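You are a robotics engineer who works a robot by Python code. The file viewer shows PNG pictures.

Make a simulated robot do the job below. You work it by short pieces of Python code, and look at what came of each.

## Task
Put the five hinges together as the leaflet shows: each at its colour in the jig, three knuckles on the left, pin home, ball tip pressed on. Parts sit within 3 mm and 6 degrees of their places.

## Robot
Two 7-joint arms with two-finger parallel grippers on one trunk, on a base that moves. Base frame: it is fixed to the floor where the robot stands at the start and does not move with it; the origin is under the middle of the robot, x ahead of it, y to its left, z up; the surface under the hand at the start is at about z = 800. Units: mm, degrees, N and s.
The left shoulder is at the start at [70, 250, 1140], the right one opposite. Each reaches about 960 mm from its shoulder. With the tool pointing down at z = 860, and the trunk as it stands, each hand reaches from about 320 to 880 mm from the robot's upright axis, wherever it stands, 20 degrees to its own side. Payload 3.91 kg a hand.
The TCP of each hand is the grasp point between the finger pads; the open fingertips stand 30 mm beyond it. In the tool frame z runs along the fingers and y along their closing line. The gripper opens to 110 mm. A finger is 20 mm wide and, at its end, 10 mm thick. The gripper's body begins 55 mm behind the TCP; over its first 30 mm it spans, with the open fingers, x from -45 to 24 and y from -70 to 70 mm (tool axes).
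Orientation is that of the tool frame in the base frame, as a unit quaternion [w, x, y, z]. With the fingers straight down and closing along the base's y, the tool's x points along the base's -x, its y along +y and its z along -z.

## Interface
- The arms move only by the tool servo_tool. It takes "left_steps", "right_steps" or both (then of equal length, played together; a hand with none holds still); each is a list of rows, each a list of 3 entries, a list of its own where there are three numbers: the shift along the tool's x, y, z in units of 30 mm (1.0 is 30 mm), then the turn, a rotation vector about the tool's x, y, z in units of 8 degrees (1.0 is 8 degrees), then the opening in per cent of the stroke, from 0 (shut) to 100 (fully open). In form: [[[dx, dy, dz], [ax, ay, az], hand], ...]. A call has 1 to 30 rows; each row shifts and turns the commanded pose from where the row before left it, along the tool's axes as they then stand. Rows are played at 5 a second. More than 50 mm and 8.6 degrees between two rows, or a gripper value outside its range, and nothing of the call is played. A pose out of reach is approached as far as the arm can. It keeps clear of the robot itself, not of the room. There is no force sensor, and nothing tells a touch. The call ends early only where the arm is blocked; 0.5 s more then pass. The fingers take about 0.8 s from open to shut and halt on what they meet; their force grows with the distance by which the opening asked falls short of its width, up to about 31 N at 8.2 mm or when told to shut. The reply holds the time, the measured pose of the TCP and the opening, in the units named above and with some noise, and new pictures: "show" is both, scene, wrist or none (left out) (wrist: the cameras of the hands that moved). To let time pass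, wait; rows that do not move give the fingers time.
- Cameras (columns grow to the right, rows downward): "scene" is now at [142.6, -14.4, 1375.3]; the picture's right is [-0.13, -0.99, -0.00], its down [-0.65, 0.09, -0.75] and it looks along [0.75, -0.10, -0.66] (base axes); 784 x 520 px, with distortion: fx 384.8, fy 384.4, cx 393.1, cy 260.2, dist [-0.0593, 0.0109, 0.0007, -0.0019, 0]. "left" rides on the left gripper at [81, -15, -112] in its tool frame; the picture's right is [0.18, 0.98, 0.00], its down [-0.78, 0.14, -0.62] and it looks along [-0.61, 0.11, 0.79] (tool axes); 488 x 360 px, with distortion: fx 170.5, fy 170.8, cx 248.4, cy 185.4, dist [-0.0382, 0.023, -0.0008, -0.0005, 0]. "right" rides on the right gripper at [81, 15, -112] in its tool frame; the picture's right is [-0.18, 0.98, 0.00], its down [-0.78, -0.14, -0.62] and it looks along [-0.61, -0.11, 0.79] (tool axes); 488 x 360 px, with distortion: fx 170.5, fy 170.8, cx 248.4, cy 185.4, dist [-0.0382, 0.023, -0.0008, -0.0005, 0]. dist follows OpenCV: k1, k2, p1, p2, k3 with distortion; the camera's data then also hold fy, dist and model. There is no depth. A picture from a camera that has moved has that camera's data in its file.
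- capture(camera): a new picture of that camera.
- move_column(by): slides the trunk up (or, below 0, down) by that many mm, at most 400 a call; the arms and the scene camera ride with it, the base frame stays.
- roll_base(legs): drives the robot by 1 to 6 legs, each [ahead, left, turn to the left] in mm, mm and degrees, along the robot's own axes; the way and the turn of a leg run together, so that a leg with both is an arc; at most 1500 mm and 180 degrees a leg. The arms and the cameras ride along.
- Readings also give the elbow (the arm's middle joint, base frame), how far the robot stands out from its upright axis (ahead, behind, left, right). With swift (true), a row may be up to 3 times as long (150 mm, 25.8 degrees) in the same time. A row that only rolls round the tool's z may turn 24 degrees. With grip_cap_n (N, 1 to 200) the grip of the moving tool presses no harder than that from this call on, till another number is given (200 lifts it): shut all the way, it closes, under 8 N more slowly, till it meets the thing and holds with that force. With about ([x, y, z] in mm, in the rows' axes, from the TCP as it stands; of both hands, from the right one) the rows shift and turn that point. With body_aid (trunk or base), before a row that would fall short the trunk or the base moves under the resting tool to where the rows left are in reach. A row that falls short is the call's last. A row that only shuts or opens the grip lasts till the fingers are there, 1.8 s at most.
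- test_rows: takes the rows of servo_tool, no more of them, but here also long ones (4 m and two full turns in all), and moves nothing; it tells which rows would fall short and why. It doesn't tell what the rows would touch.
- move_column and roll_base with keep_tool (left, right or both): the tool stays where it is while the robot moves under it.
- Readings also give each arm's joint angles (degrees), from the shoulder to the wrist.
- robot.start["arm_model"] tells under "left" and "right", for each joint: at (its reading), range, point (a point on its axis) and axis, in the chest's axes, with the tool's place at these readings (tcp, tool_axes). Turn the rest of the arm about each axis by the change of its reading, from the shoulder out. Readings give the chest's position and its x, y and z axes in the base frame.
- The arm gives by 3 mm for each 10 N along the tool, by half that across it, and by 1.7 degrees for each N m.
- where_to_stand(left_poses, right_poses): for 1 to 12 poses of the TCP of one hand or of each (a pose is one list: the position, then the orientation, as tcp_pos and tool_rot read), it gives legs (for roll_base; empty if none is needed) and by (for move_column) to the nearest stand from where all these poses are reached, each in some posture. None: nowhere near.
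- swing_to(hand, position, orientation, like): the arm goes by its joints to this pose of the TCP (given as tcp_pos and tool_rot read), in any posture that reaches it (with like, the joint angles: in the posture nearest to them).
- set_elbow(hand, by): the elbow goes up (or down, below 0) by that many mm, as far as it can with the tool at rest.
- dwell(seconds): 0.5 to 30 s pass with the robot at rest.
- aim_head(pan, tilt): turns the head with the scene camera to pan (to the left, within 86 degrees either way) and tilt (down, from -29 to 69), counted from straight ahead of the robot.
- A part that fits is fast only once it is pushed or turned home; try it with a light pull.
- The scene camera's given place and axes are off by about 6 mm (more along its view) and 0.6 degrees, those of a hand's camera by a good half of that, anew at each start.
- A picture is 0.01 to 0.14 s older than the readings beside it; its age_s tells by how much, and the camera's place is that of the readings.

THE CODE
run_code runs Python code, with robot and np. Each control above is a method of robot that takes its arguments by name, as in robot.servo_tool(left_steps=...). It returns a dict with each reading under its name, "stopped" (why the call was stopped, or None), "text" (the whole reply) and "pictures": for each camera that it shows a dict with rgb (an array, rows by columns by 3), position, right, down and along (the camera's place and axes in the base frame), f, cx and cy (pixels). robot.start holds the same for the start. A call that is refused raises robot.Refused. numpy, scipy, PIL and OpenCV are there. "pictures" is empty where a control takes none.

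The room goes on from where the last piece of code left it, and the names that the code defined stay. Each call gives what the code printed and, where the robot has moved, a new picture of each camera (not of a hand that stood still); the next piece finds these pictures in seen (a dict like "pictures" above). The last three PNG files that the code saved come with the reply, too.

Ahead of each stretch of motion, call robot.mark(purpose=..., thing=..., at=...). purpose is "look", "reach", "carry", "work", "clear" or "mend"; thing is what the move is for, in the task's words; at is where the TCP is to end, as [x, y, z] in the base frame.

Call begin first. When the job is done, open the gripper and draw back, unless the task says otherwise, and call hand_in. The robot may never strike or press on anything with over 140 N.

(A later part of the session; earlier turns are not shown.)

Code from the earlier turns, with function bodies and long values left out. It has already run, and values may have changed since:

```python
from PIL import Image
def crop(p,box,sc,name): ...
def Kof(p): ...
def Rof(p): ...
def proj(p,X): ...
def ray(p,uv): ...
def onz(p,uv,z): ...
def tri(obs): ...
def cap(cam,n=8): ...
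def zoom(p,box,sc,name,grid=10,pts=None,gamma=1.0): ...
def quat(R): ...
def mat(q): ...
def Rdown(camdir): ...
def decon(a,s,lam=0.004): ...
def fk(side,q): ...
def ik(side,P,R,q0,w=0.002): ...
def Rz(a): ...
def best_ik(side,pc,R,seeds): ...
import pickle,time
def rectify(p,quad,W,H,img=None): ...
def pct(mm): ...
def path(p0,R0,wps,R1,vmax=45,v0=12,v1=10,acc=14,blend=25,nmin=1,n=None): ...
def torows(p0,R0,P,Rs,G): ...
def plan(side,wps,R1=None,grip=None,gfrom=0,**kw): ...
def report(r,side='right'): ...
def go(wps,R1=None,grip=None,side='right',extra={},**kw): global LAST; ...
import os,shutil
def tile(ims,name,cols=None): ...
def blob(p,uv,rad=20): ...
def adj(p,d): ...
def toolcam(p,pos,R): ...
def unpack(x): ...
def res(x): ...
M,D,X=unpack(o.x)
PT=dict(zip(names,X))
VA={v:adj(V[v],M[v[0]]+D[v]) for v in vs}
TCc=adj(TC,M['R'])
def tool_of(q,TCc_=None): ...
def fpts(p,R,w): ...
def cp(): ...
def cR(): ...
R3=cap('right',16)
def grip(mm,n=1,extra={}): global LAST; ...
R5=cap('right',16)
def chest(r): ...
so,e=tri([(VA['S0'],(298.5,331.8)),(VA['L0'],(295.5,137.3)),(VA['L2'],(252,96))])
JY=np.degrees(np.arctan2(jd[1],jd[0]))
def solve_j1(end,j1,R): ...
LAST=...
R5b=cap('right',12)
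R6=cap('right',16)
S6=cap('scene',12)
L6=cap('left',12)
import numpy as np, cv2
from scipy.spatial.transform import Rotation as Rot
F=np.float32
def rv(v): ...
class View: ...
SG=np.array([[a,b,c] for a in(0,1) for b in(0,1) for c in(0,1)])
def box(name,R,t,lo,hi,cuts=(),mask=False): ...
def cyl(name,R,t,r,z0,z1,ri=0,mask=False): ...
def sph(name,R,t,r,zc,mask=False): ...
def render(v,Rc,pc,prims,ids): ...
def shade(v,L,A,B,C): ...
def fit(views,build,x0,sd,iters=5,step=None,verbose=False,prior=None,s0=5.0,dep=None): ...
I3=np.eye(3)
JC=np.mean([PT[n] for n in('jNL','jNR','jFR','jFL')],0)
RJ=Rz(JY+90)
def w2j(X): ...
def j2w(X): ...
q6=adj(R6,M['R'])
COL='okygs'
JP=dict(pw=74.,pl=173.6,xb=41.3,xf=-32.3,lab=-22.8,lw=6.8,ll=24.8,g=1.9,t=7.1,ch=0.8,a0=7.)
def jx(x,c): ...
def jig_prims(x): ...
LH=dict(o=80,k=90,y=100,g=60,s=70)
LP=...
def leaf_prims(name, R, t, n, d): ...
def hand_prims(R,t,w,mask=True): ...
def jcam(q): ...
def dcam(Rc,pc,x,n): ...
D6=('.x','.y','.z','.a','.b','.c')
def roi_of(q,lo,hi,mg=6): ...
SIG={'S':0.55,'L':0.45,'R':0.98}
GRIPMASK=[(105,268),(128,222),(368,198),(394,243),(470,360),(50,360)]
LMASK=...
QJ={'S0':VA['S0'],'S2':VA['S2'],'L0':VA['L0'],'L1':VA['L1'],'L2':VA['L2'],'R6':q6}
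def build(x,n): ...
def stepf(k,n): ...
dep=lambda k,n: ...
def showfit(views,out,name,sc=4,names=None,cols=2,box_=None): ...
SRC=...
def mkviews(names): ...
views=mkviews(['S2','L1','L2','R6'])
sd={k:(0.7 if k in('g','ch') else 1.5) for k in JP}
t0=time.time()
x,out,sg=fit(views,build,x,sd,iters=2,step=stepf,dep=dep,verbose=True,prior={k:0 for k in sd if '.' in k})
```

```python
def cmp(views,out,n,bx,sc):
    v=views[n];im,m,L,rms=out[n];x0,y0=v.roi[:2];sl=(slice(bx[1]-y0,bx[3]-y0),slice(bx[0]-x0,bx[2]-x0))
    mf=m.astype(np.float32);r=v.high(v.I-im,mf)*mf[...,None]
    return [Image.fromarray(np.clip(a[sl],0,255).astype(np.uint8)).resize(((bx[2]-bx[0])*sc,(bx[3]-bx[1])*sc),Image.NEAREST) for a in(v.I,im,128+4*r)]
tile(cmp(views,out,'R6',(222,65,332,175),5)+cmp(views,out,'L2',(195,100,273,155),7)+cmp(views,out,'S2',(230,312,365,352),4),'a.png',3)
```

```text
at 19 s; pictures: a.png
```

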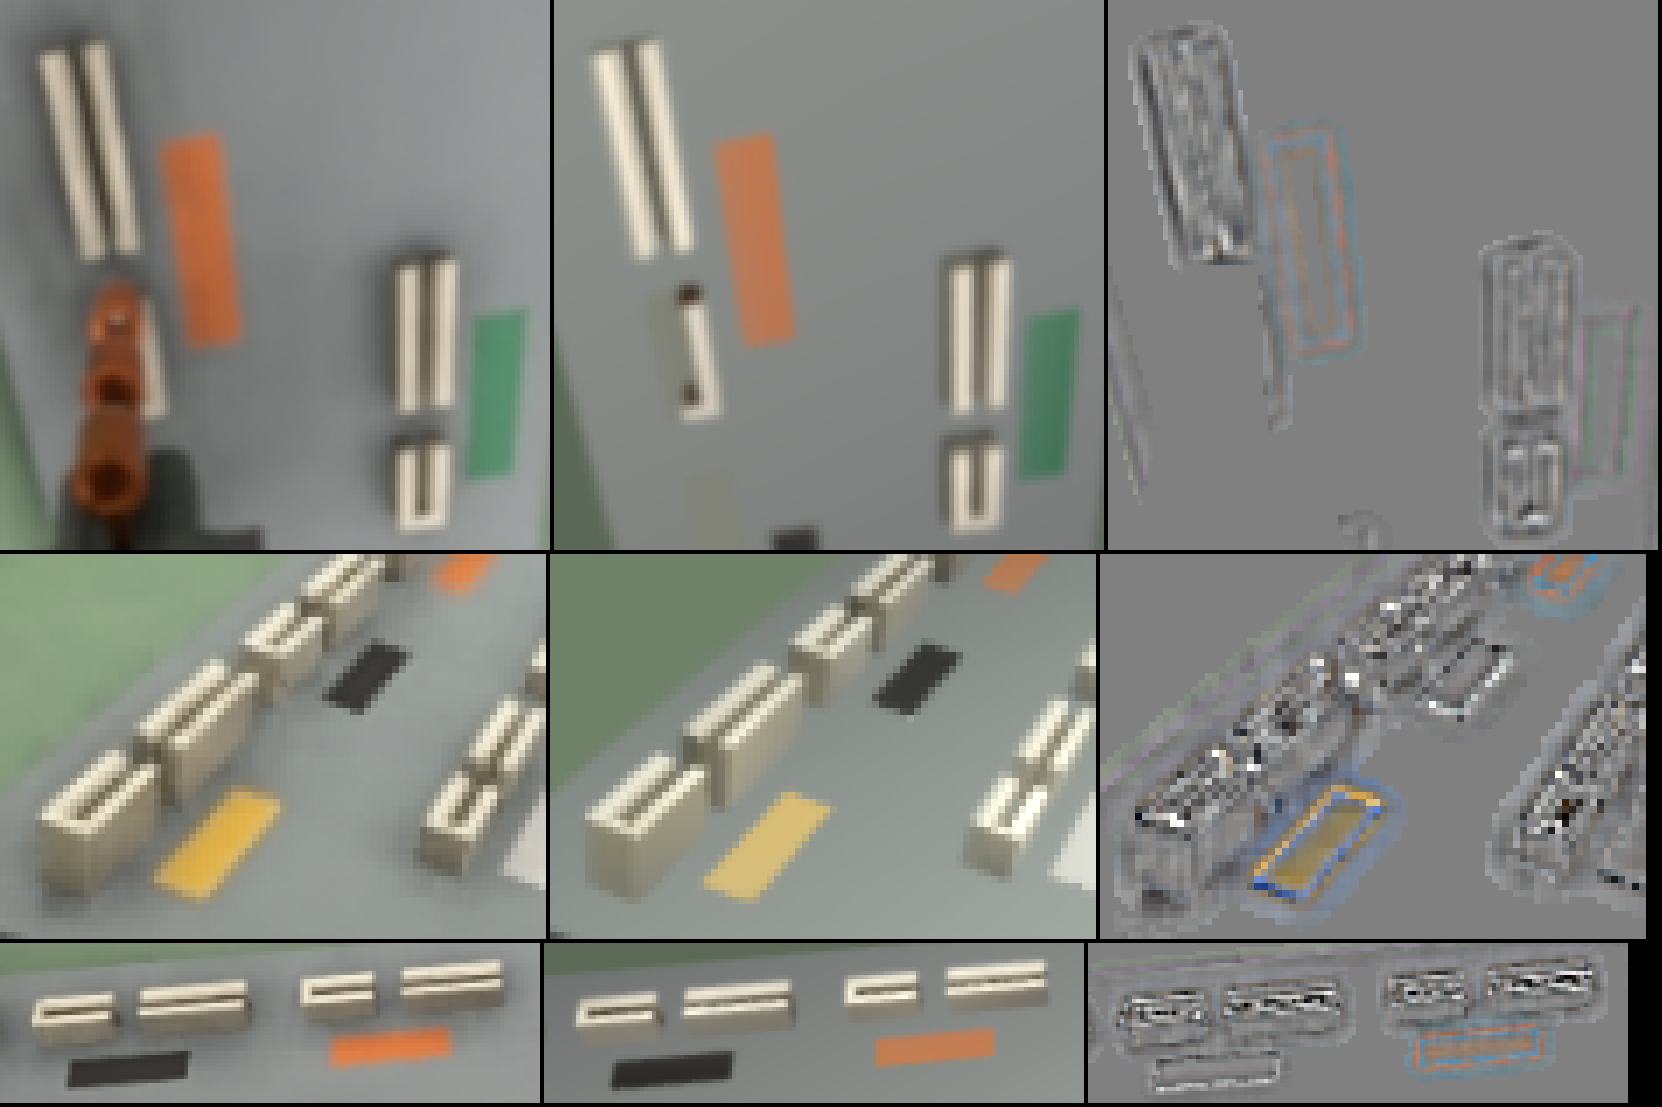

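```python
i0=SRC.index('def shade');HEAD=SRC[:i0].replace("s.I=p['f32'][y0:y1,x0:x1].astype(F)","s.I=p['f32'][y0:y1,x0:x1].astype(F)@YM.T").replace("    def blur(s,a): return cv2.GaussianBlur(a,(0,0),s.sig) if s.sig>0.05 else a\n","    def blur(s,a,ch=0):\n        g=np.hypot(s.sig,0.95*ch);return cv2.GaussianBlur(a,(0,0),g).reshape(a.shape) if g>0.05 else a\n").replace("def rv(v)","YM=np.array([[.299,.587,.114],[-.1687,-.3313,.5],[.5,-.4187,-.0813]],F)*np.array([[1],[1.6],[1.6]],F)\ndef rv(v)")
TAIL=r'''
def shade(v,L,A,B,C):
    if L.max()>=len(C): C=np.concatenate([C,np.repeat(C[:1],L.max()+1-len(C),0)])
    return np.stack([v.blur(cv2.resize(C[:,0,k].take(L)+C[:,1,k].take(L)*A+C[:,2,k].take(L)*B,(v.w,v.h),interpolation=cv2.INTER_AREA),k>0) for k in range(3)],-1)
def fit(views,build,x0,sd,iters=5,step=None,verbose=False,prior=None,s0=5.0,dep=None,coarse=0):
    x=dict(x0);keys=list(sd);mu=dict(x0);mu.update(prior or {});out={};cov=None
    for it in range(iters+1):
        H=np.diag([1/sd[k]**2 for k in keys]);g=np.array([(mu[k]-x[k])/sd[k]**2 for k in keys]);info=[]
        for nm,v in views.items():
            ids={};L,A,B=render(v,*build(x,nm),ids);n=len(ids);N=v.h*v.w
            idx=v.pix*n+L.ravel()
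            Bs=np.stack([np.bincount(idx,w_,N*n).astype(F).reshape(v.h,v.w,n) for w_ in(None,A.ravel(),B.ravel())],-1)/v.ss**2
            m=v.m.copy()
            if ('MASK',0) in ids: m&=1-cv2.dilate((Bs[:,:,ids[('MASK',0)],0]>0).astype(np.uint8),np.ones((5,5),np.uint8))
            ed=(Bs[...,0].max(2)<0.999).astype(np.uint8)
            ed|=(cv2.morphologyEx(Bs[...,0].argmax(2).astype(np.uint16),cv2.MORPH_GRADIENT,np.ones((2,2),np.uint8))>0).astype(np.uint8)
            co=it<coarse;rad=6 if co else 3;hp0=v.hp;sig0=v.sig;I=v.I
            if co: v.hp=4.;v.sig=np.hypot(sig0,1.2);I=cv2.GaussianBlur(I,(0,0),1.2)
            m&=cv2.dilate(ed,cv2.getStructuringElement(cv2.MORPH_ELLIPSE,(2*rad+1,)*2));mf=m.astype(F);sel=m>0
            if sel.sum()<20: v.hp=hp0;v.sig=sig0;continue
            Bs=Bs.reshape(v.h,v.w,n*3);act=np.nonzero(np.abs(Bs).sum((0,1))>1e-3)[0];Bs=Bs[...,act]
            def hp(a): return a[sel]*0.08+0.92*v.high(a,mf)[sel]
            XX=[np.concatenate([hp(v.blur(np.ascontiguousarray(Bs[...,i:i+99]),ch)) for i in range(0,len(act),99)],1).astype(float) for ch in(0,1)]
            mean=I[sel].mean(0);Y=hp(I-mean).astype(float);lam=np.tile([3e-3,0.05,0.05],n)[act];w=np.ones(len(Y));CH=((0,[0]),(1,[1,2]))
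            for _ in range(3):
                Cc=np.zeros((len(act),3));r=np.zeros_like(Y);Gs=[]
                for ch,cs in CH:
                    X=XX[ch];Xw=X*w[:,None];G=np.linalg.solve(Xw.T@X+np.diag(lam),Xw.T);Gs.append(G);Cc[:,cs]=G@Y[:,cs];r[:,cs]=Y[:,cs]-X@Cc[:,cs]
                w0=w;w=1/(1+(r*r).sum(1)/(2*s0)**2)
            w=w0;C=np.zeros((n*3,3),F);C[act]=Cc;C=C.reshape(n,3,3);rms=np.sqrt((r*r).sum(1).mean());info.append(f'{nm}:{rms:.2f}')
            ks=[i for i,k in enumerate(keys) if dep is None or dep(k,nm)];J=[]
            if it==iters: out[nm]=(shade(v,L,A,B,C)+mean,m,L,rms)
            elif ks:
                for i in ks:
                    k=keys[i];h=(step or (lambda k,nm:0.4))(k,nm)*(2 if co else 1);im=[]
                    for sg in(1,-1):
                        y=dict(x);y[k]+=sg*h;im.append(shade(v,*render(v,*build(y,nm),ids),C))
                    J.append(hp((im[0]-im[1])/F(2*h)))
                J=np.array(J,float)
                for ch,cs in CH:
                    for c in cs:
                        Jc=J[:,:,c].T;Jp=Jc-XX[ch]@(Gs[ch]@Jc);w3=w*v.wt/(s0**2*6)*(4 if co else 1)
                        H[np.ix_(ks,ks)]+=(Jp.T*w3)@Jp;g[ks]+=(Jp.T*w3)@r[:,c]
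            v.hp=hp0;v.sig=sig0
        if it==iters: break
        dx=np.linalg.solve(H,g)*(1.25 if it<iters-1 else 1);cov=np.linalg.inv(H)
        for k,e in zip(keys,dx): x[k]=float(x[k]+e)
        if verbose: print(it,' '.join(info),'step',np.abs(dx).max().round(2),keys[np.abs(dx).argmax()])
    return x,out,(dict(zip(keys,np.sqrt(np.diag(cov)))) if iters else None)
'''
SRC=HEAD+TAIL;open('fitlib.py','w').write(SRC);exec(SRC)
SIG={'S':0.55,'L':0.58,'R':0.98}
JP={k:float(x[k]) for k in JP};XJ=dict(x)
def cmp(views,out,n,bx,sc):
    v=views[n];im,m,L,rms=out[n];x0,y0=v.roi[:2];sl=(slice(bx[1]-y0,bx[3]-y0),slice(bx[0]-x0,bx[2]-x0))
    mf=m.astype(np.float32);r=v.high(v.I-im,mf)*mf[...,None];Yi=np.linalg.inv(YM).T
    return [Image.fromarray(np.clip(a[sl],0,255).astype(np.uint8)).resize(((bx[2]-bx[0])*sc,(bx[3]-bx[1])*sc),Image.NEAREST) for a in(v.I@Yi,im@Yi,128+4*r@Yi)]
# held leaf, fitted against the plain table
TOOL2=np.array([[0,1,0],[1,0,0],[0,0,-1.]]).T   # placeholder, replaced below
RT0=Rdown(-90)  # tool axes in the jig frame when square
RCT=Rof(TCc);PCT=TCc['position'].copy()
def held_pose(x):
    # part frame in the tool frame: part x = -tool y, part y = -tool x, part z = -tool z ; turned about the grip point
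    Rr=rv([x['p.a'],x['p.b'],x['p.c']]);g=np.array([0,0,15.])
    return Rr@RT0.T, g+Rr@(np.array([x['p.x'],x['p.y'],x['p.z']])-g)
xl=dict(LP['o']);xl.update({'p.x':20.5,'p.y':-0.3,'p.z':83.,'p.a':0,'p.b':0,'p.c':0})
def bl(x,n):
    R,t=held_pose(x);return RCT,PCT,leaf_prims('l',R,t,3,x)+hand_prims(I3,np.zeros(3),2.5,mask=False)[2:]
vv={'R5b':View(R5b,(228,110,266,176),SIG['R'],ss=5)}
x1,o1,s1=fit(vv,bl,xl,{'p.x':2,'p.y':1,'p.z':2,'p.a':.4,'rk':.5,'rb':.5,'gap':.7},iters=8,verbose=True,step=lambda k,n:0.25)
print({k:round(v,2) for k,v in x1.items()},s1)
tile(cmp(vv,o1,'R5b',(228,110,266,176),12),'a.png')
```

```text
0 R5b:6.24 step 0.96 p.z
1 R5b:5.58 step 0.68 p.z
2 R5b:5.55 step 0.07 p.z
3 R5b:5.55 step 0.06 gap
4 R5b:5.55 step 0.38 p.z
5 R5b:5.55 step 0.21 p.z
6 R5b:5.55 step 0.02 p.z
7 R5b:5.55 step 0.0 p.z
{'H': 80, 'W': 32.3, 'rk': 5.4, 'rb': 3.44, 'th': 3.0, 'gap': 0.82, 'p.x': 19.41, 'p.y': -0.68, 'p.z': 84.7, 'p.a': 0.06, 'p.b': 0, 'p.c': 0} {'p.x': np.float64(0.37217049768067195), 'p.y': np.float64(0.1333481501517515), 'p.z': np.float64(0.8071629031882623), 'p.a': np.float64(0.14377597917245055), 'rk': np.float64(0.08803100235124488), 'rb': np.float64(0.13182469969162972), 'gap': np.float64(0.5097521899229018)}
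at 19 s; pictures: a.png
```

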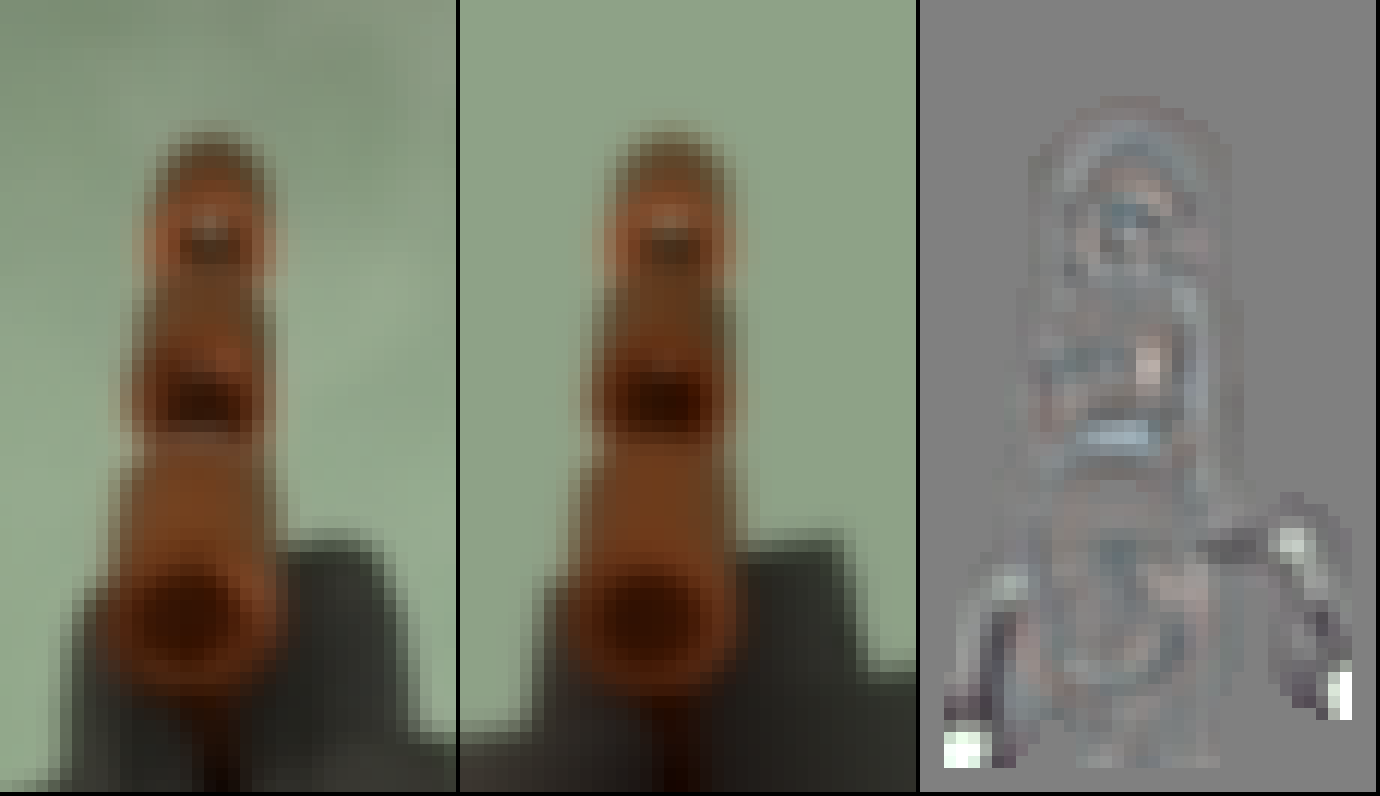

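```python
def hand_pose(x): return rv([x['H.a'],x['H.b'],x['H.c']])@RT0,np.array([x['H.x'],x['H.y'],x['H.z']])
def part_prims(kind,name,R,t,d):
    if kind in'23': return leaf_prims(name,R,t,int(kind),d)
    return PARTF[kind](name,R,t,d)
def dims(x,c): return {k[2:]:v for k,v in x.items() if k.startswith(c+':')}
PLACED={}   # name -> dict of pose values in the jig frame, relative to the hinge axis
def placed_pose(x,n):
    c=n[0];return rv([x[n+'.a'],x[n+'.b'],x[n+'.c']]),np.array([jx(x,c)+x[n+'.x'],x['y'+c]+x[n+'.y'],x[n+'.z']])
def held_in_jig(x):
    RH,tH=hand_pose(x);R,t=held_pose(x);return RH@R,tH+RH@t
MS=M['S'].copy();ML=M['L'].copy();MR=M['R'].copy()
def shots(nR=14,nS=10,nL=10): return {'R':cap('right',nR),'S':cap('scene',nS),'L':cap('left',nL),'cmd':(cp(),cR()),'w':LAST['right_gripper_width']}
class Situ:
    def __init__(s,sh,c,held=None,hp=None,use='RSL',zt=None,span=75,extra={}):
        s.sh=sh;s.c=c;s.held=held;x=dict(JP)
        for cc in COL: x.update({cc+':'+k:v for k,v in LP[cc].items()})
        for n,d in PLACED.items(): x.update({n+k:v for k,v in zip(D6,d)})
        s.q={'S':adj(sh['S'],MS),'L':adj(sh['L'],ML),'R':adj(sh['R'],MR)}
        p,R=tool_of(s.q['R']);t=w2j(p);a=np.degrees(Rot.from_matrix(RJ.T@R@RT0.T).as_rotvec())+HB
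        x.update({'H'+k:float(v) for k,v in zip(D6,np.r_[t,a])});s.t0=t
        sd={'H.x':2,'H.y':2,'H.z':2,'H.a':.12,'H.b':.12,'H.c':.3}
        ctr=np.array([jx(x,c),x['y'+c],0.]);s.ctr=ctr
        for n in'SL':
            for k in D6:x[n+k]=0.
            x[n+'.pv']=ctr+[0,0,30]
            if n in use: sd.update({n+'.x':2.,n+'.y':2.,n+'.z':2.,n+'.a':.1,n+'.b':.1,n+'.c':.1})
        if held: x.update({'p'+k:float(v) for k,v in zip(D6,hp)})
        x.update(extra);s.x=x;s.sd=sd;s.x0=dict(x)
        zt=t[2]+5 if zt is None else zt;s.views={}
        for n in use:
            if n=='R':
                r_=roi_of(s.q['R'],[-50,ctr[1]-55,0],[60,ctr[1]+span,15],5);r_=(min(max(r_[0],150),225),max(min(r_[1],100),0),max(min(r_[2],360),268),min(max(r_[3],185),206))
                s.views[n]=View(sh['R'],r_,SIG['R'],ss=4,maskpolys=[GRIPMASK])
            else:
                r1=roi_of(s.q[n],ctr+[-32,-span,0],ctr+[10,span,20],4);r2=roi_of(s.q[n],ctr+[-8,-42,0],ctr+[8,42,zt],4)
                s.views[n]=View(sh[n],(min(r1[0],r2[0]),min(r1[1],r2[1]),max(r1[2],r2[2]),max(r1[3],r2[3])),SIG[n],ss=4,maskpolys=LMASK if n=='L' else(),wt=0.6)
    def build(s,x,n):
        RH,tH=hand_pose(x);P=jig_prims(x)+hand_prims(RH,tH,max(s.sh['w'],2.5) if s.held else s.sh['w'])
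        for nm in PLACED:
            if nm!=s.held: P+=part_prims(nm[1],nm,*placed_pose(x,nm),dims(x,nm[0]))
        if s.held: P+=part_prims(s.held[1],'held',*held_in_jig(x),dims(x,s.held[0]))
        if n=='R': return RCT@RH.T,tH+RH@PCT,P
        return (*dcam(*jcam(s.q[n]),x,n),P)
    def run(s,free={},iters=4,coarse=1,verbose=False,prior=None):
        s.sd.update(free);pr={k:s.x0[k] for k in s.sd};pr.update(prior or {})
        def st(k,n):
            if k[-2:] in('.a','.b','.c'): return (0.2 if k[0]=='H' and n=='R' else 0.5)
            return 0.35 if n=='R' else 0.6
        s.x,s.out,s.sg=fit(s.views,s.build,s.x,s.sd,iters=iters,coarse=coarse,step=st,dep=lambda k,n:k[:2] not in('S.','L.') or k[0]==n,verbose=verbose,prior=pr)
        x=s.x;g=lambda n:np.array([x[n+k] for k in D6])
        print('rms',{n:round(float(o[3]),1) for n,o in s.out.items()},'hand',g('H'),'hand-cmd',g('H')[:3]-w2j(s.sh['cmd'][0]))
        if s.held:
            R,t=held_in_jig(x);s.err=t-[jx(x,s.c),x['y'+s.c],0];s.rot=np.degrees(Rot.from_matrix(R).as_rotvec())
            print(' held in tool',g('p'),' -> from axis',s.err,'rot',s.rot)
        for nm in PLACED:
            if any(k.startswith(nm+'.') for k in s.sd): print(' placed',nm,g(nm),'sd',np.array([s.sg.get(nm+k,0) for k in D6]))
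        o={k:round(x[k],2) for k in s.sd if '.' not in k}
        if o: print(' ',o)
        return s
    def show(s,name='a.png',overlay=True,Hh=520,names=None,zr=None):
        ims=[];ov=[]
        for n in names or s.views:
            v=s.views[n];L=s.out[n][2];q=dict(s.q[n]);Rc,pc,_=s.build(s.x,n);q['position']=j2w(pc);q['right'],q['down'],q['along']=Rc@RJ.T
            z0,z1=zr or(0,max(s.x['H.z'],60))
            b=roi_of(q,s.ctr+[-14,-40,z0],s.ctr+[14,42,z1],3);b=[int(t) for t in(max(b[0],v.roi[0]),max(b[1],v.roi[1]),min(b[2],v.roi[2]),min(b[3],v.roi[3]))]
            sc=max(3,min(int(Hh/(b[3]-b[1])),int(640/(b[2]-b[0]))));a=decon(v.p['f32'],1.0,0.003) if n=='R' else v.p['rgb']
            z=np.array(zoom(a,b,sc,None,gamma=0.8));Ls=L[(b[1]-v.roi[1])*v.ss:(b[3]-v.roi[1])*v.ss,(b[0]-v.roi[0])*v.ss:(b[2]-v.roi[0])*v.ss]
            Lr=cv2.resize(Ls,(z.shape[1],z.shape[0]),interpolation=cv2.INTER_NEAREST);e=(Lr!=np.roll(Lr,1,0))|(Lr!=np.roll(Lr,1,1));z2=z.copy();z2[e]=(0.5*z2[e]+0.5*np.array([0,255,255])).astype(np.uint8)
            ims.append(Image.fromarray(z));ov.append(Image.fromarray(z2))
        tile(ims+ov if overlay=='both' else(ov if overlay else ims),name,len(ims))
HB=np.array([0,0.1,0.])
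LP['o'].update(rk=5.45,rb=3.4)
sh6={'R':R6,'S':S6,'L':L6,'cmd':(cp(),cR()),'w':1.8}
t0=time.time()
s6=Situ(sh6,'o','o3',[19.4,-0.68,84.7,0,0,0]).run({'p.x':1.5,'p.y':1,'p.z':2,'p.a':.3,'p.b':.4,'p.c':.3,'o:W':1.,'o:rk':.3,'o:H':.7,'a0':.7,'so':.7,'eo':.7,'ho':.7,'g':.5,'ch':.5,'t':.4},iters=5,coarse=0,verbose=True);print(time.time()-t0)
s6.show(overlay='both')
```

```text
0 R:3.75 S:6.22 L:10.24 step 1.18 p.z
1 R:3.41 S:5.24 L:9.14 step 1.02 p.z
2 R:3.35 S:4.94 L:8.61 step 0.87 p.z
3 R:3.32 S:4.82 L:8.39 step 0.14 p.z
4 R:3.31 S:4.78 L:8.35 step 0.54 L.y
rms {'R': 3.3, 'S': 4.8, 'L': 8.4} hand [ 39.96 -84.44 114.31  -0.     0.33  -0.43] hand-cmd [-1.66 -0.88  0.81]
 held in tool [20.63 -0.4  81.36  0.18 -0.38  0.13]  -> from axis [-0.97  0.16 32.82] rot [ 0.38  0.15 -0.56]
  {'o:W': 31.68, 'o:rk': 5.34, 'o:H': 79.25, 'a0': 6.02, 'so': 32.68, 'eo': 36.34, 'ho': 13.98, 'g': 1.61, 'ch': 2.19, 't': 6.66}
75.99379086494446
at 19 s; pictures: a.png
```

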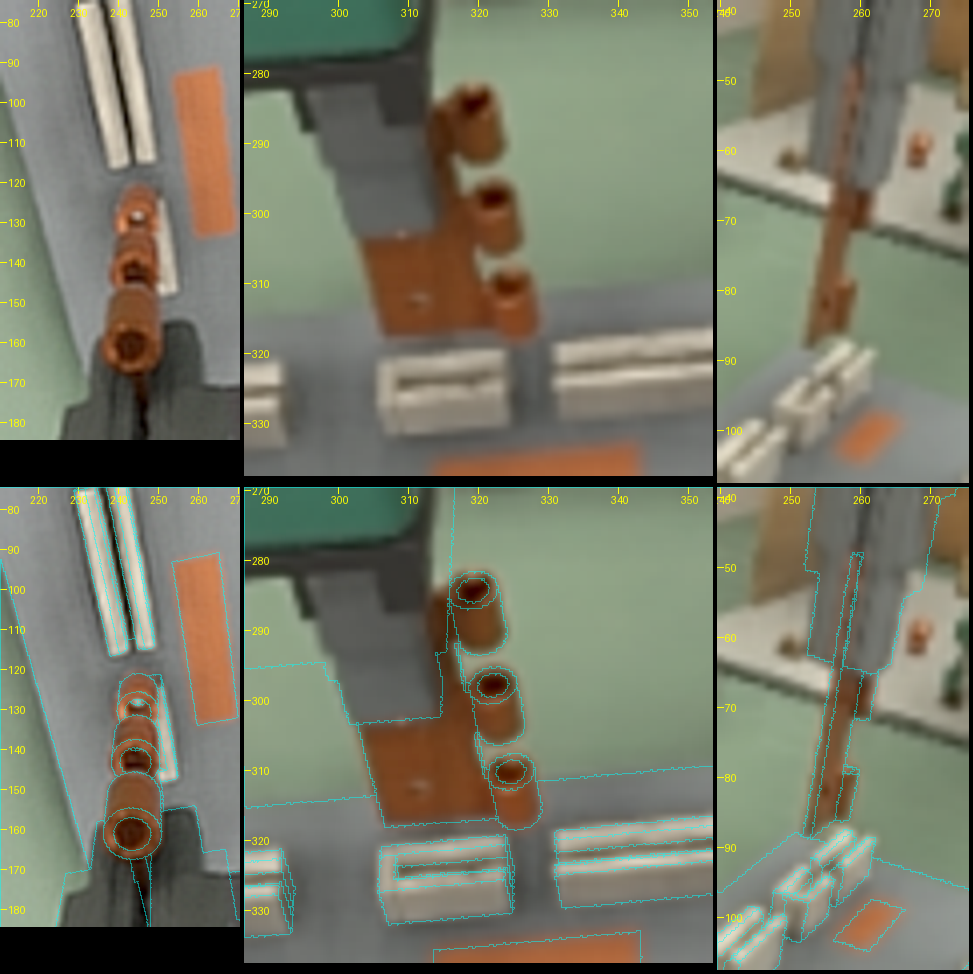

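```python
LP['o'].update(W=31.9,rk=5.4,H=80.);JP.update(a0=6.1,g=1.7,ch=1.7,t=6.8)
def aim(s,tgt,rot=(0,0,0),fixrot=(1,1,1)):
    """commanded pose that brings the held part's origin to tgt (from the hinge axis)"""
    R,t=held_in_jig(s.x);RH,tH=hand_pose(s.x);dR=rv((np.array(rot)-s.rot)*fixrot)
    td=np.array([jx(s.x,s.c),s.x['y'+s.c],0])+tgt;tH2=td+dR@(tH-t)
    return s.sh['cmd'][0]+RJ@(tH2-tH),RJ@dR@RJ.T@s.sh['cmd'][1]
FINE=dict(vmax=8,v0=4,v1=2,acc=3)
p,R=aim(s6,[0,0,16.5])
robot.mark(purpose='carry',thing='orange three-knuckle leaf',at=(p-[0,0,16.5]).round(1).tolist())
go([p],R,**FINE)
sh7=shots()
HP=[s6.x['p'+k] for k in D6]
t0=time.time()
PF={'p.x':.5,'p.y':.3,'p.z':1.}
s7=Situ(sh7,'o','o3',HP).run(PF,iters=3,coarse=0,verbose=True);print(time.time()-t0)
s7.show(Hh=700)
```

```text
t=20.6 right cmd [591.77 105.36 916.55] read-cmd [-0.17 -0.46  0.15] rot [ 0.13 -0.1  -0.17] w=1.8 elbow [594.5, -264.7, 1071.8] chest z 1142.3 q [78.0, 32.0, -80.2, 107.4, 80.8, -96.3, 5.0] stopped=None
0 R:6.84 S:6.30 L:7.61 step 0.88 H.y
1 R:4.57 S:5.39 L:6.57 step 0.89 H.y
2 R:3.75 S:5.08 L:6.49 step 0.34 L.y
rms {'R': 3.7, 'S': 5.0, 'L': 6.4} hand [ 42.53 -85.1   97.41  -0.19  -0.02   0.24] hand-cmd [ 0.36 -1.91  0.36]
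 held in tool [20.59 -0.27 81.91  0.18 -0.38  0.13]  -> from axis [ 2.21 -0.72 15.43] rot [ 0.19 -0.2   0.11]
30.042831420898438
at 21 s; pictures: scene, right, a.png
```

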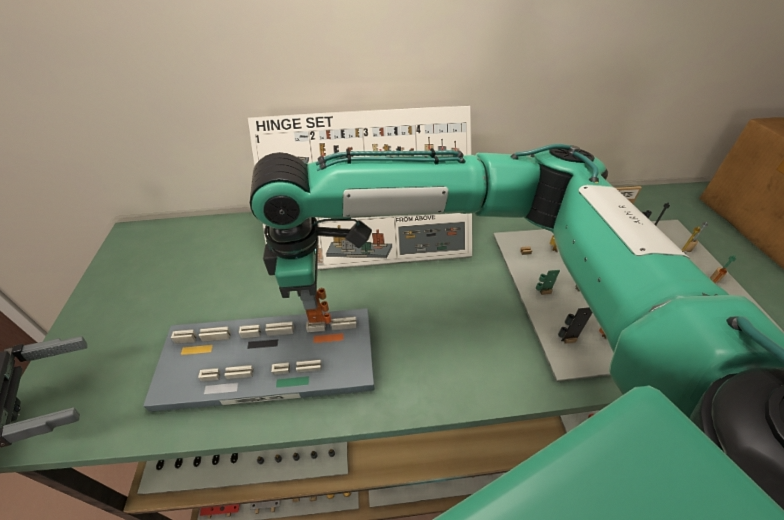

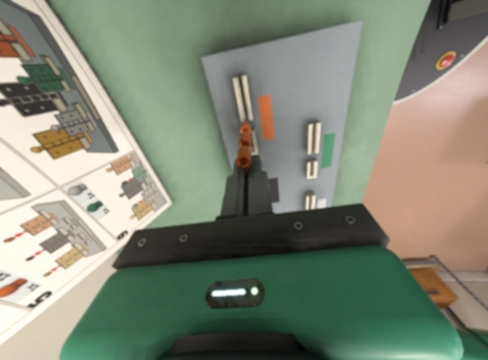

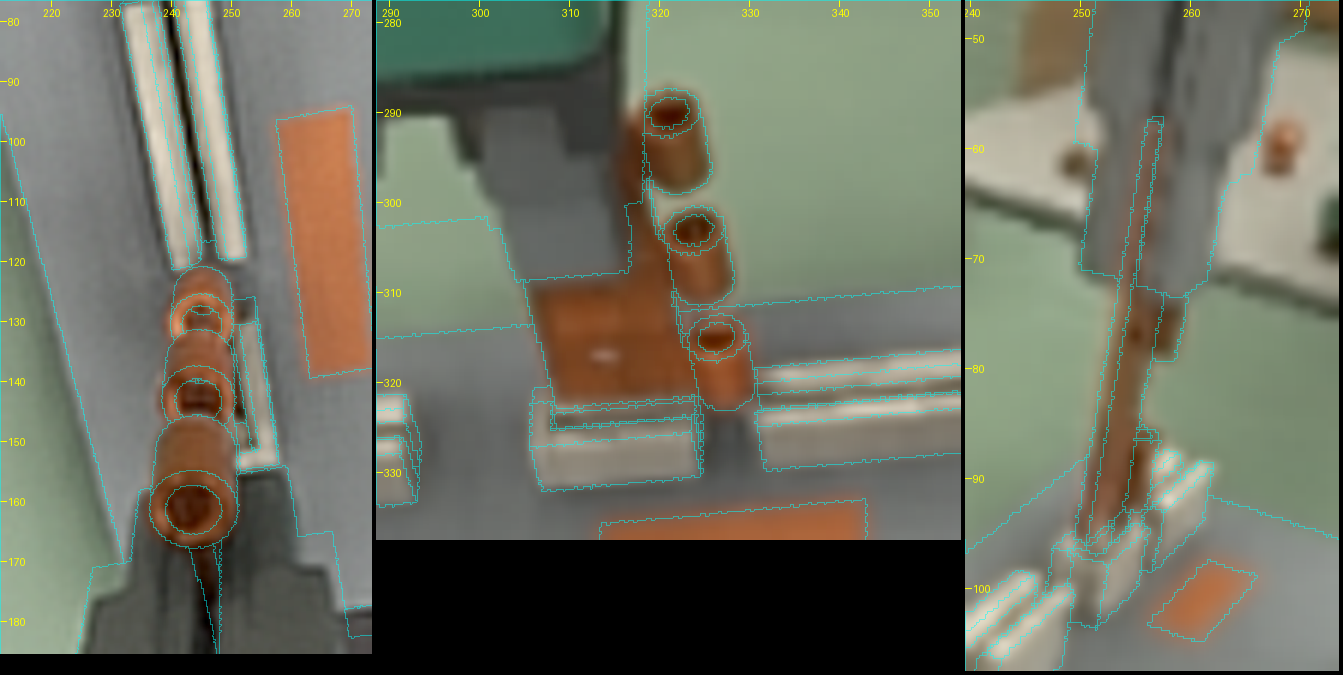

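```python
for i in range(4):
    r=robot.dwell(seconds=0.5);report(r);print('   ',robot.capture(camera='right')['pictures']['right']['position'])
LAST=r
R7b=cap('right',8)
def shift_img(a,b,box):
    A=cv2.cvtColor(a['f32'],cv2.COLOR_RGB2GRAY);B=cv2.cvtColor(b['f32'],cv2.COLOR_RGB2GRAY);x0,y0,x1,y1=box
    W=np.eye(2,3,dtype=np.float32);cv2.findTransformECC(A[y0:y1,x0:x1].copy(),B[y0:y1,x0:x1].copy(),W,cv2.MOTION_TRANSLATION,(3,100,1e-6),None,1);return W[:,2]
print(sh7['R']['position'],shift_img(sh7['R'],R7b,(222,65,280,118)),shift_img(sh7['R'],R7b,(295,110,345,190)))
```

```text
t=21.1 right cmd [591.77 105.36 916.55] read-cmd [-0.27 -0.46  0.25] rot [ 0.13 -0.1  -0.25] w=1.8 elbow [594.5, -264.7, 1071.8] chest z 1142.3 q [78.0, 32.0, -80.2, 107.4, 80.8, -96.3, 5.0] stopped=None
    [ 576.    25.4 1030.7]
t=21.6 right cmd [591.77 105.36 916.55] read-cmd [-0.27 -0.56  0.25] rot [ 0.13 -0.1  -0.25] w=1.8 elbow [594.5, -264.7, 1071.8] chest z 1142.3 q [78.0, 32.0, -80.1, 107.4, 80.9, -96.3, 5.0] stopped=None
    [ 576.    25.4 1030.7]
t=22.1 right cmd [591.77 105.36 916.55] read-cmd [-0.27 -0.46  0.25] rot [ 0.13 -0.1  -0.25] w=1.8 elbow [594.5, -264.7, 1071.8] chest z 1142.3 q [78.0, 32.0, -80.1, 107.4, 80.9, -96.3, 5.0] stopped=None
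    [ 576.    25.4 1030.7]
t=22.6 right cmd [591.77 105.36 916.55] read-cmd [-0.27 -0.46  0.25] rot [ 0.13 -0.1  -0.25] w=1.8 elbow [594.5, -264.7, 1071.8] chest z 1142.3 q [78.0, 32.0, -80.1, 107.4, 80.9, -96.3, 5.0] stopped=None
    [ 576.    25.4 1030.7]
[ 576.1   25.5 1030.6] [-0.03  0.14] [-0.06  0.08]
at 23 s; pictures: scene
```

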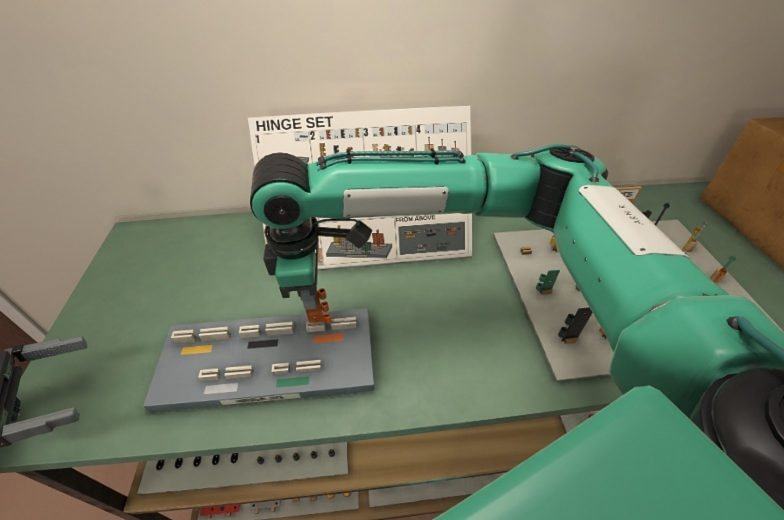

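```python
p,R=aim(s7,[0,0,15.4],fixrot=(0,0,0))
go([p],R,nmin=2,**FINE)
Ra=cap('right',3)
r=robot.dwell(seconds=0.5);report(r);LAST=r
sh8=shots()
print('settle',shift_img(Ra,sh8['R'],(222,65,280,118)),'moved',shift_img(R7b,sh8['R'],(222,65,280,118)))
HP=[s7.x['p'+k] for k in D6]
s8=Situ(sh8,'o','o3',HP).run(PF,iters=3,coarse=1,verbose=True)
s8.show(Hh=700)
```

```text
t=23.3 right cmd [589.58 106.13 916.52] read-cmd [-1.08 -2.33  0.38] rot [ 0.13 -0.1  -0.25] w=1.8 elbow [592.6, -264.7, 1070.8] chest z 1142.3 q [77.9, 31.9, -80.2, 107.7, 80.8, -96.4, 5.4] stopped=None
t=23.8 right cmd [589.58 106.13 916.52] read-cmd [-1.08 -2.33  0.28] rot [ 0.13 -0.1  -0.25] w=1.8 elbow [592.6, -264.7, 1070.8] chest z 1142.3 q [77.9, 31.9, -80.2, 107.7, 80.8, -96.4, 5.4] stopped=None
Traceback (most recent call last):
  File "code29", line 7, in <module>
    print('settle',shift_img(Ra,sh8['R'],(222,65,280,118)),'moved',shift_img(R7b,sh8['R'],(222,65,280,118)))
                                                                   ~~~~~~~~~^^^^^^^^^^^^^^^^^^^^^^^^^^^^^^^
  File "code28", line 8, in shift_img
    W=np.eye(2,3,dtype=np.float32);cv2.findTransformECC(A[y0:y1,x0:x1].copy(),B[y0:y1,x0:x1].copy(),W,cv2.MOTION_TRANSLATION,(3,100,1e-6),None,1);return W[:,2]
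                                   ~~~~~~~~~~~~~~~~~~~~^^^^^^^^^^^^^^^^^^^^^^^^^^^^^^^^^^^^^^^^^^^^^^^^^^^^^^^^^^^^^^^^^^^^^^^^^^^^^^^^^^^^^^^^^^
cv2.error: OpenCV(4.12.0) /io/opencv/modules/video/src/ecc.cpp:589: error: (-7:Iterations do not converge) The algorithm stopped before its convergence. The correlation is going to be minimized. Images may be uncorrelated or non-overlapped in function 'findTransformECC'
at 24 s; pictures: scene
```

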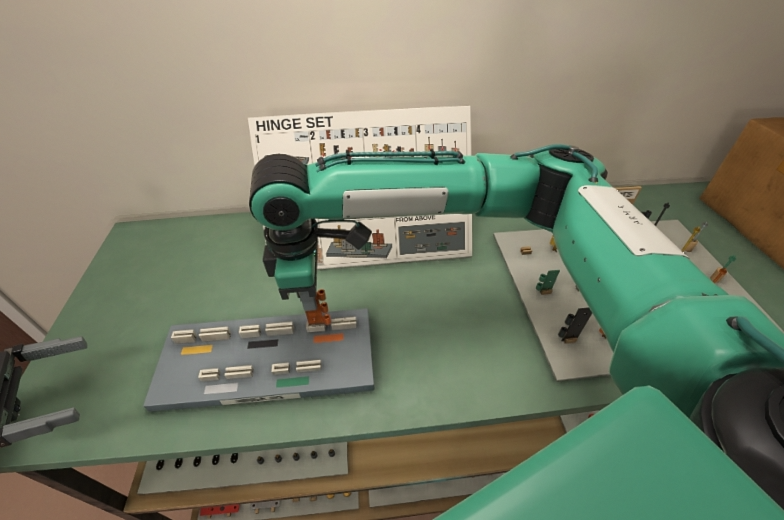

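```python
print('settle',shift_img(Ra,sh8['R'],(222,65,280,118)))
HP=[s7.x['p'+k] for k in D6]
s8=Situ(sh8,'o','o3',HP).run(PF,iters=4,coarse=1,verbose=True)
s8.show(Hh=700)
```

```text
settle [-0.24  0.01]
0 R:5.34 S:4.56 L:7.55 step 1.15 L.y
1 R:3.88 S:5.19 L:6.25 step 0.59 H.z
2 R:3.71 S:4.98 L:6.16 step 0.41 S.z
3 R:3.71 S:4.94 L:6.19 step 0.18 L.y
rms {'R': 3.7, 'S': 5.0, 'L': 6.2} hand [ 39.85 -84.63  97.09  -0.14  -0.01   0.06] hand-cmd [-0.13 -2.16  0.07]
 held in tool [20.67 -0.33 81.59  0.18 -0.38  0.13]  -> from axis [-0.5  -0.26 15.41] rot [ 0.24 -0.19 -0.07]
at 24 s; pictures: a.png
```

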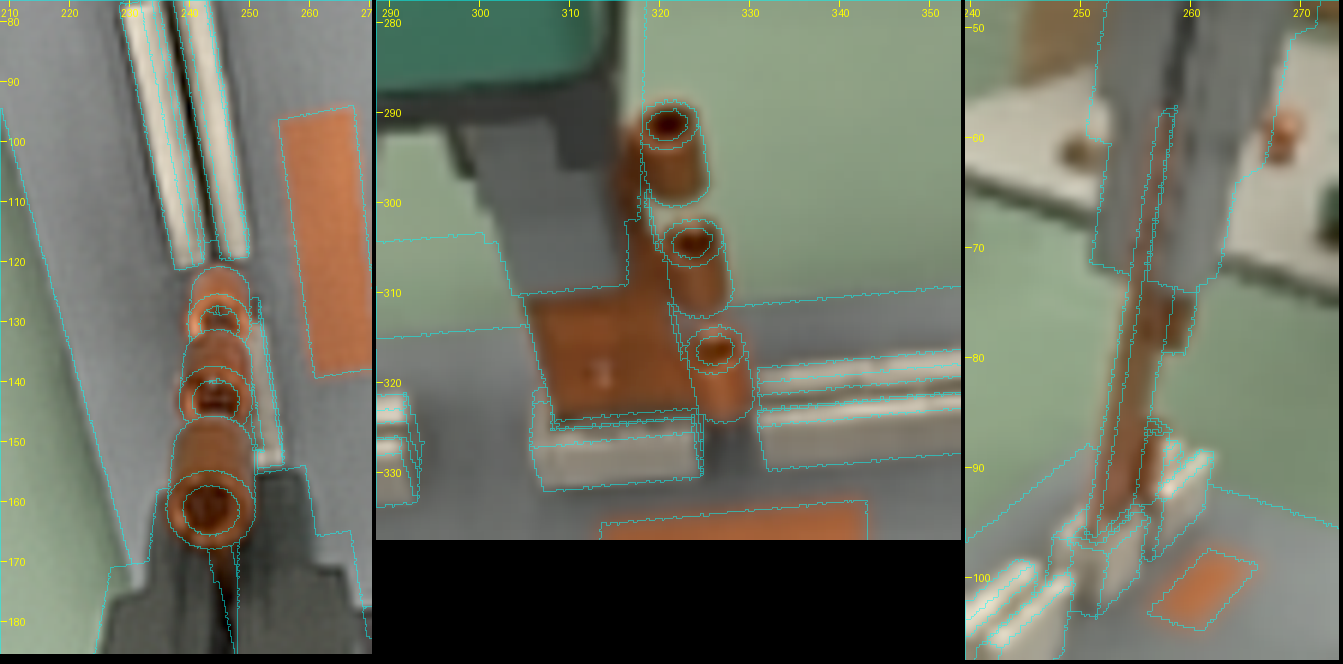

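```python
p,R=aim(s8,[-0.1,-0.1,9.5],fixrot=(0,0,0))
go([p],R,vmax=2,v0=1.5,v1=1.5,acc=1)
sh9=shots()
HP=[s8.x['p'+k] for k in D6]
s9=Situ(sh9,'o','o3',HP).run(PF,iters=4,coarse=1)
s9.show(Hh=500)
```

```text
t=24.7 right cmd [589.98 106.28 910.61] read-cmd [ 0.32 -0.58  1.39] rot [ 0.22 -0.02 -0.17] w=1.8 elbow [595.0, -265.7, 1069.7] chest z 1142.3 q [77.5, 31.9, -80.4, 107.5, 80.4, -96.0, 5.2] stopped=None
rms {'R': 3.9, 'S': 4.9, 'L': 6.4} hand [ 40.48 -84.37  92.    -0.15   0.04   0.23] hand-cmd [ 0.11 -2.07  0.89]
 held in tool [20.6  -0.28 81.92  0.18 -0.38  0.13]  -> from axis [ 0.08  0.06 10.  ] rot [ 0.24 -0.14  0.1 ]
at 25 s; pictures: scene, right, a.png
```

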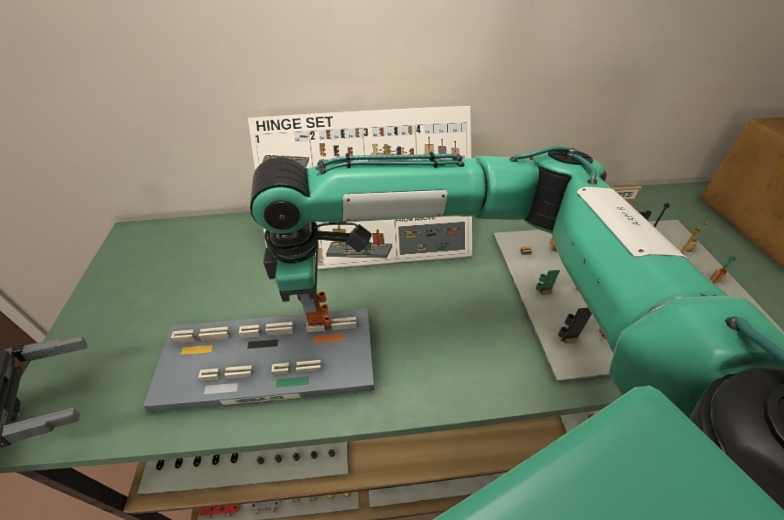

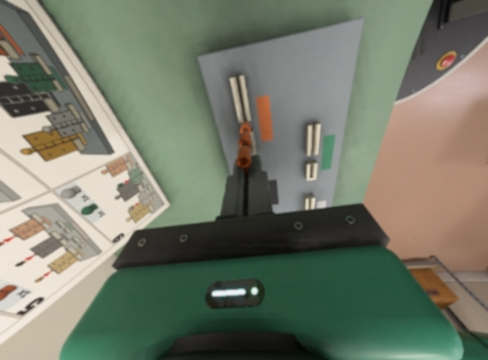

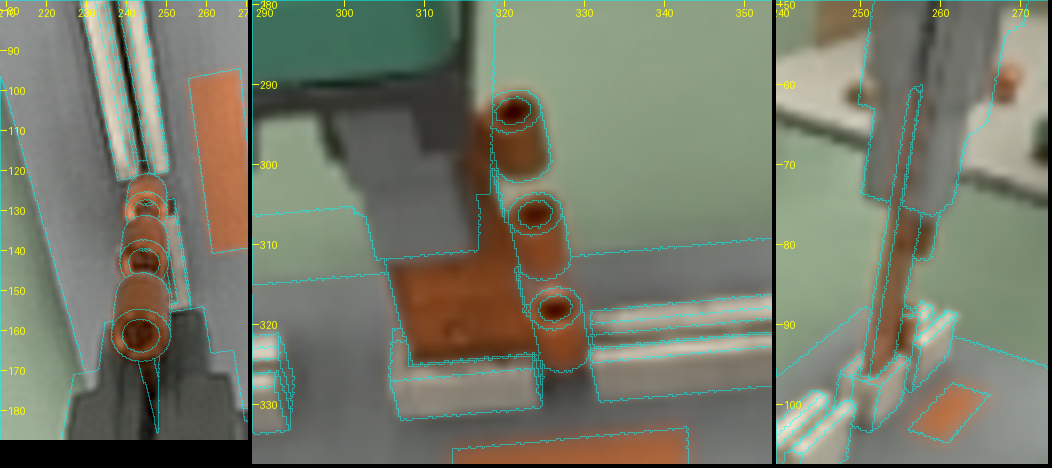

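```python
p,R=aim(s9,[0,0.06,-2.0],fixrot=(0,0,0))
go([p],R,vmax=4,v0=3,v1=1.5,acc=1)
sh10=shots()
s10=Situ(sh10,'o','o3',HP).run(PF,iters=4,coarse=1)
s10.show(Hh=500)
```

```text
t=25.9 right cmd [589.91 106.28 898.61] read-cmd [-0.41 -0.58  2.69] rot [ 0.22 -0.18 -0.25] w=1.8 elbow [597.4, -264.6, 1061.4] chest z 1142.0 q [76.6, 31.8, -80.9, 107.2, 79.2, -95.3, 5.1] stopped=None
rms {'R': 4.0, 'S': 5.1, 'L': 6.0} hand [ 40.48 -84.03  81.47  -0.09   0.02   0.07] hand-cmd [ 0.19 -1.73  2.36]
 held in tool [20.7  -0.19 81.81  0.18 -0.38  0.13]  -> from axis [-0.03  0.39 -0.44] rot [ 0.3  -0.16 -0.05]
at 26 s; pictures: scene, right, a.png
```

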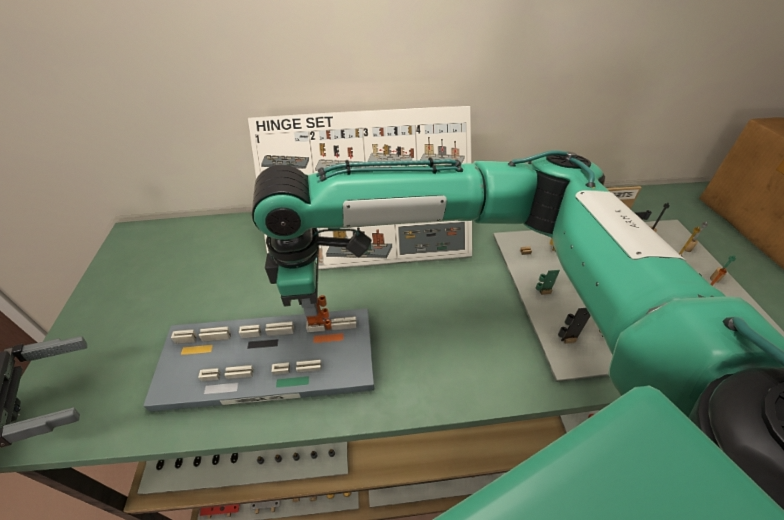

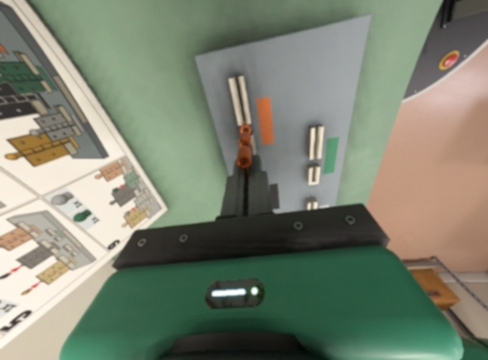

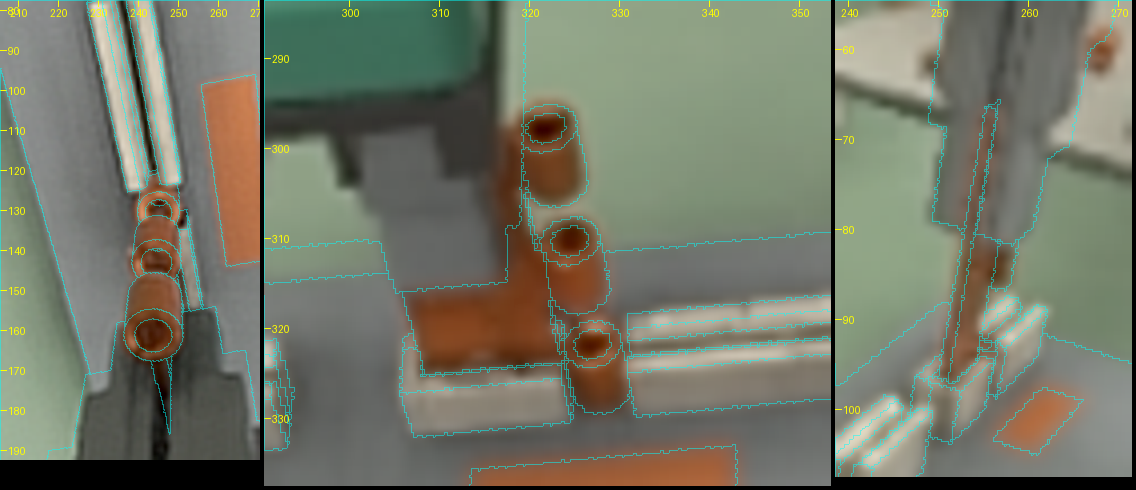

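```python
ZT=805.
TR={}
for n in('y2','k3','y3','g2','k2','o2'):
    d=PT[n+'c']-PT[n+'k'];sg=1 if n[1]=='3' else -1
    TR[n]=dict(x=PT[n+'k'][0],y=PT[n+'k'][1],c=np.degrees(np.arctan2(-sg*d[0],sg*d[1])))
TR['k3']['c']=-1.5
TR['s3']=dict(x=624.4,y=-420.2,c=-1.)
g3k,_=tri([(VA['S2'],(671.5,258.7)),(VA['R1'],(118,71.2))]);s2k,_=tri([(VA['S2'],(591.3,227)),(VA['R1'],(186.3,141.8))]);print(g3k,s2k)
TR['g3']=dict(x=g3k[0],y=g3k[1],c=-1.);TR['s2']=dict(x=s2k[0],y=s2k[1],c=-1.)
QT={n:VA[n] for n in('S2','R1','R2','L0')};QT['R5']=adj(R5,MR);QT['R3']=adj(R3,MR)
def tray_leaf(n,x,dd):
    R=rv([0,0,x['t.c']])@rv([x['t.a'],x['t.b'],0]);t=np.array([x['t.x'],x['t.y'],x['t.z']]);sg=1 if n[1]=='3' else -1
    P=leaf_prims('l',R,t,int(n[1]),dd);R0_=rv([0,0,x['t.c']]);ys=sorted([sg*7.5,sg*(dd['W']-3)])
    return P+[box('h1',R0_,t,[2,ys[0],0],[6,ys[1],7.5]),box('h2',R0_,t,[-6,ys[0],0],[-2,ys[1],7.5])]
def wroi(q,P,mg=5):
    X=np.concatenate([(lo+SG*(hi-lo))@R.T+t for _,_,R,t,lo,hi,_,_ in P]);u=proj(q,X)
    if ((X-q['position'])@q['along']).min()<20: return None
    return (u[:,0].min()-mg,u[:,1].min()-mg,u[:,0].max()+mg,u[:,1].max()+mg)
def fit_tray_leaf(n,Q,free,iters=5,coarse=2,shift=0.8):
    x=dict(LP[n[0]]);x.update({'t.x':TR[n]['x'],'t.y':TR[n]['y'],'t.z':ZT,'t.c':TR[n]['c'],'t.a':0.,'t.b':TR[n].get('b',0.)})
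    vs_={};sd=dict(free)
    for k,q in Q.items():
        r_=wroi(q,tray_leaf(n,x,x));Hh,Ww=q['f32'].shape[:2]
        if r_ is None or r_[0]<-8 or r_[1]<-8 or r_[2]>Ww+8 or r_[3]>(200 if k[0]!='S' else Hh): continue
        vs_[k]=View(q,r_,SIG[k[0]],ss=4)
        for a in('.x','.y'):
            x[k+a]=0.
            if shift: sd[k+a]=shift
    def b(x,k):
        q=Q[k];return Rof(q),q['position']+x[k+'.x']*q['right']+x[k+'.y']*q['down'],tray_leaf(n,x,x)
    x,o,sg=fit(vs_,b,x,sd,iters=iters,coarse=coarse,step=lambda k,nm:0.8 if k=='t.c' else 0.4,dep=lambda k,nm:'.' not in k or k[0]=='t' or k.startswith(nm+'.'))
    print(n,{k:round(float(v[3]),1) for k,v in o.items()},{k:round(x[k],2) for k in free})
    return x,vs_,o
TF={}
for n in('k3','y3','k2','y2','o2'):
    TF[n]=fit_tray_leaf(n,QT,{'t.x':2,'t.y':2,'t.c':4,'t.b':1.,'W':1.5,'rk':.6,'rb':.6,'H':1.5,'gap':.7})
ims=[]
for n in('k3','y3','k2'):
    x_,v_,o_=TF[n];showfit(v_,o_,'t.png',sc=5,cols=6);ims.append(Image.open('t.png').copy())
os.remove('t.png');tile(ims,'a.png',1)
```

```text
[ 621.46 -568.72  864.88] [ 731.98 -460.97  861.85]
k3 {'S2': 5.4, 'R1': 3.5} {'t.x': 730.75, 't.y': -574.57, 't.c': -2.66, 't.b': -0.04, 'W': 34.81, 'rk': 5.51, 'rb': 3.6, 'H': 89.32, 'gap': 1.53}
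y3 {'S2': 5.8, 'R1': 2.9} {'t.x': 622.9, 't.y': -498.07, 't.c': -2.52, 't.b': 0.09, 'W': 35.7, 'rk': 5.65, 'rb': 3.14, 'H': 100.09, 'gap': 1.73}
k2 {'S2': 5.5, 'R1': 4.3, 'L0': 10.7, 'R5': 5.4} {'t.x': 517.25, 't.y': -306.12, 't.c': -0.81, 't.b': -0.21, 'W': 33.27, 'rk': 5.54, 'rb': 3.21, 'H': 89.99, 'gap': 1.92}
y2 {'S2': 5.3, 'R1': 5.6, 'R2': 5.2, 'L0': 8.4, 'R5': 4.4, 'R3': 3.2} {'t.x': 735.63, 't.y': -383.5, 't.c': -1.22, 't.b': -0.39, 'W': 35.64, 'rk': 5.45, 'rb': 3.42, 'H': 99.9, 'gap': 0.56}
o2 {'S2': 5.3, 'R1': 3.2} {'t.x': 515.46, 't.y': -381.6, 't.c': -1.03, 't.b': 0.03, 'W': 31.9, 'rk': 5.29, 'rb': 3.07, 'H': 79.73, 'gap': 1.64}
at 26 s; pictures: a.png
```

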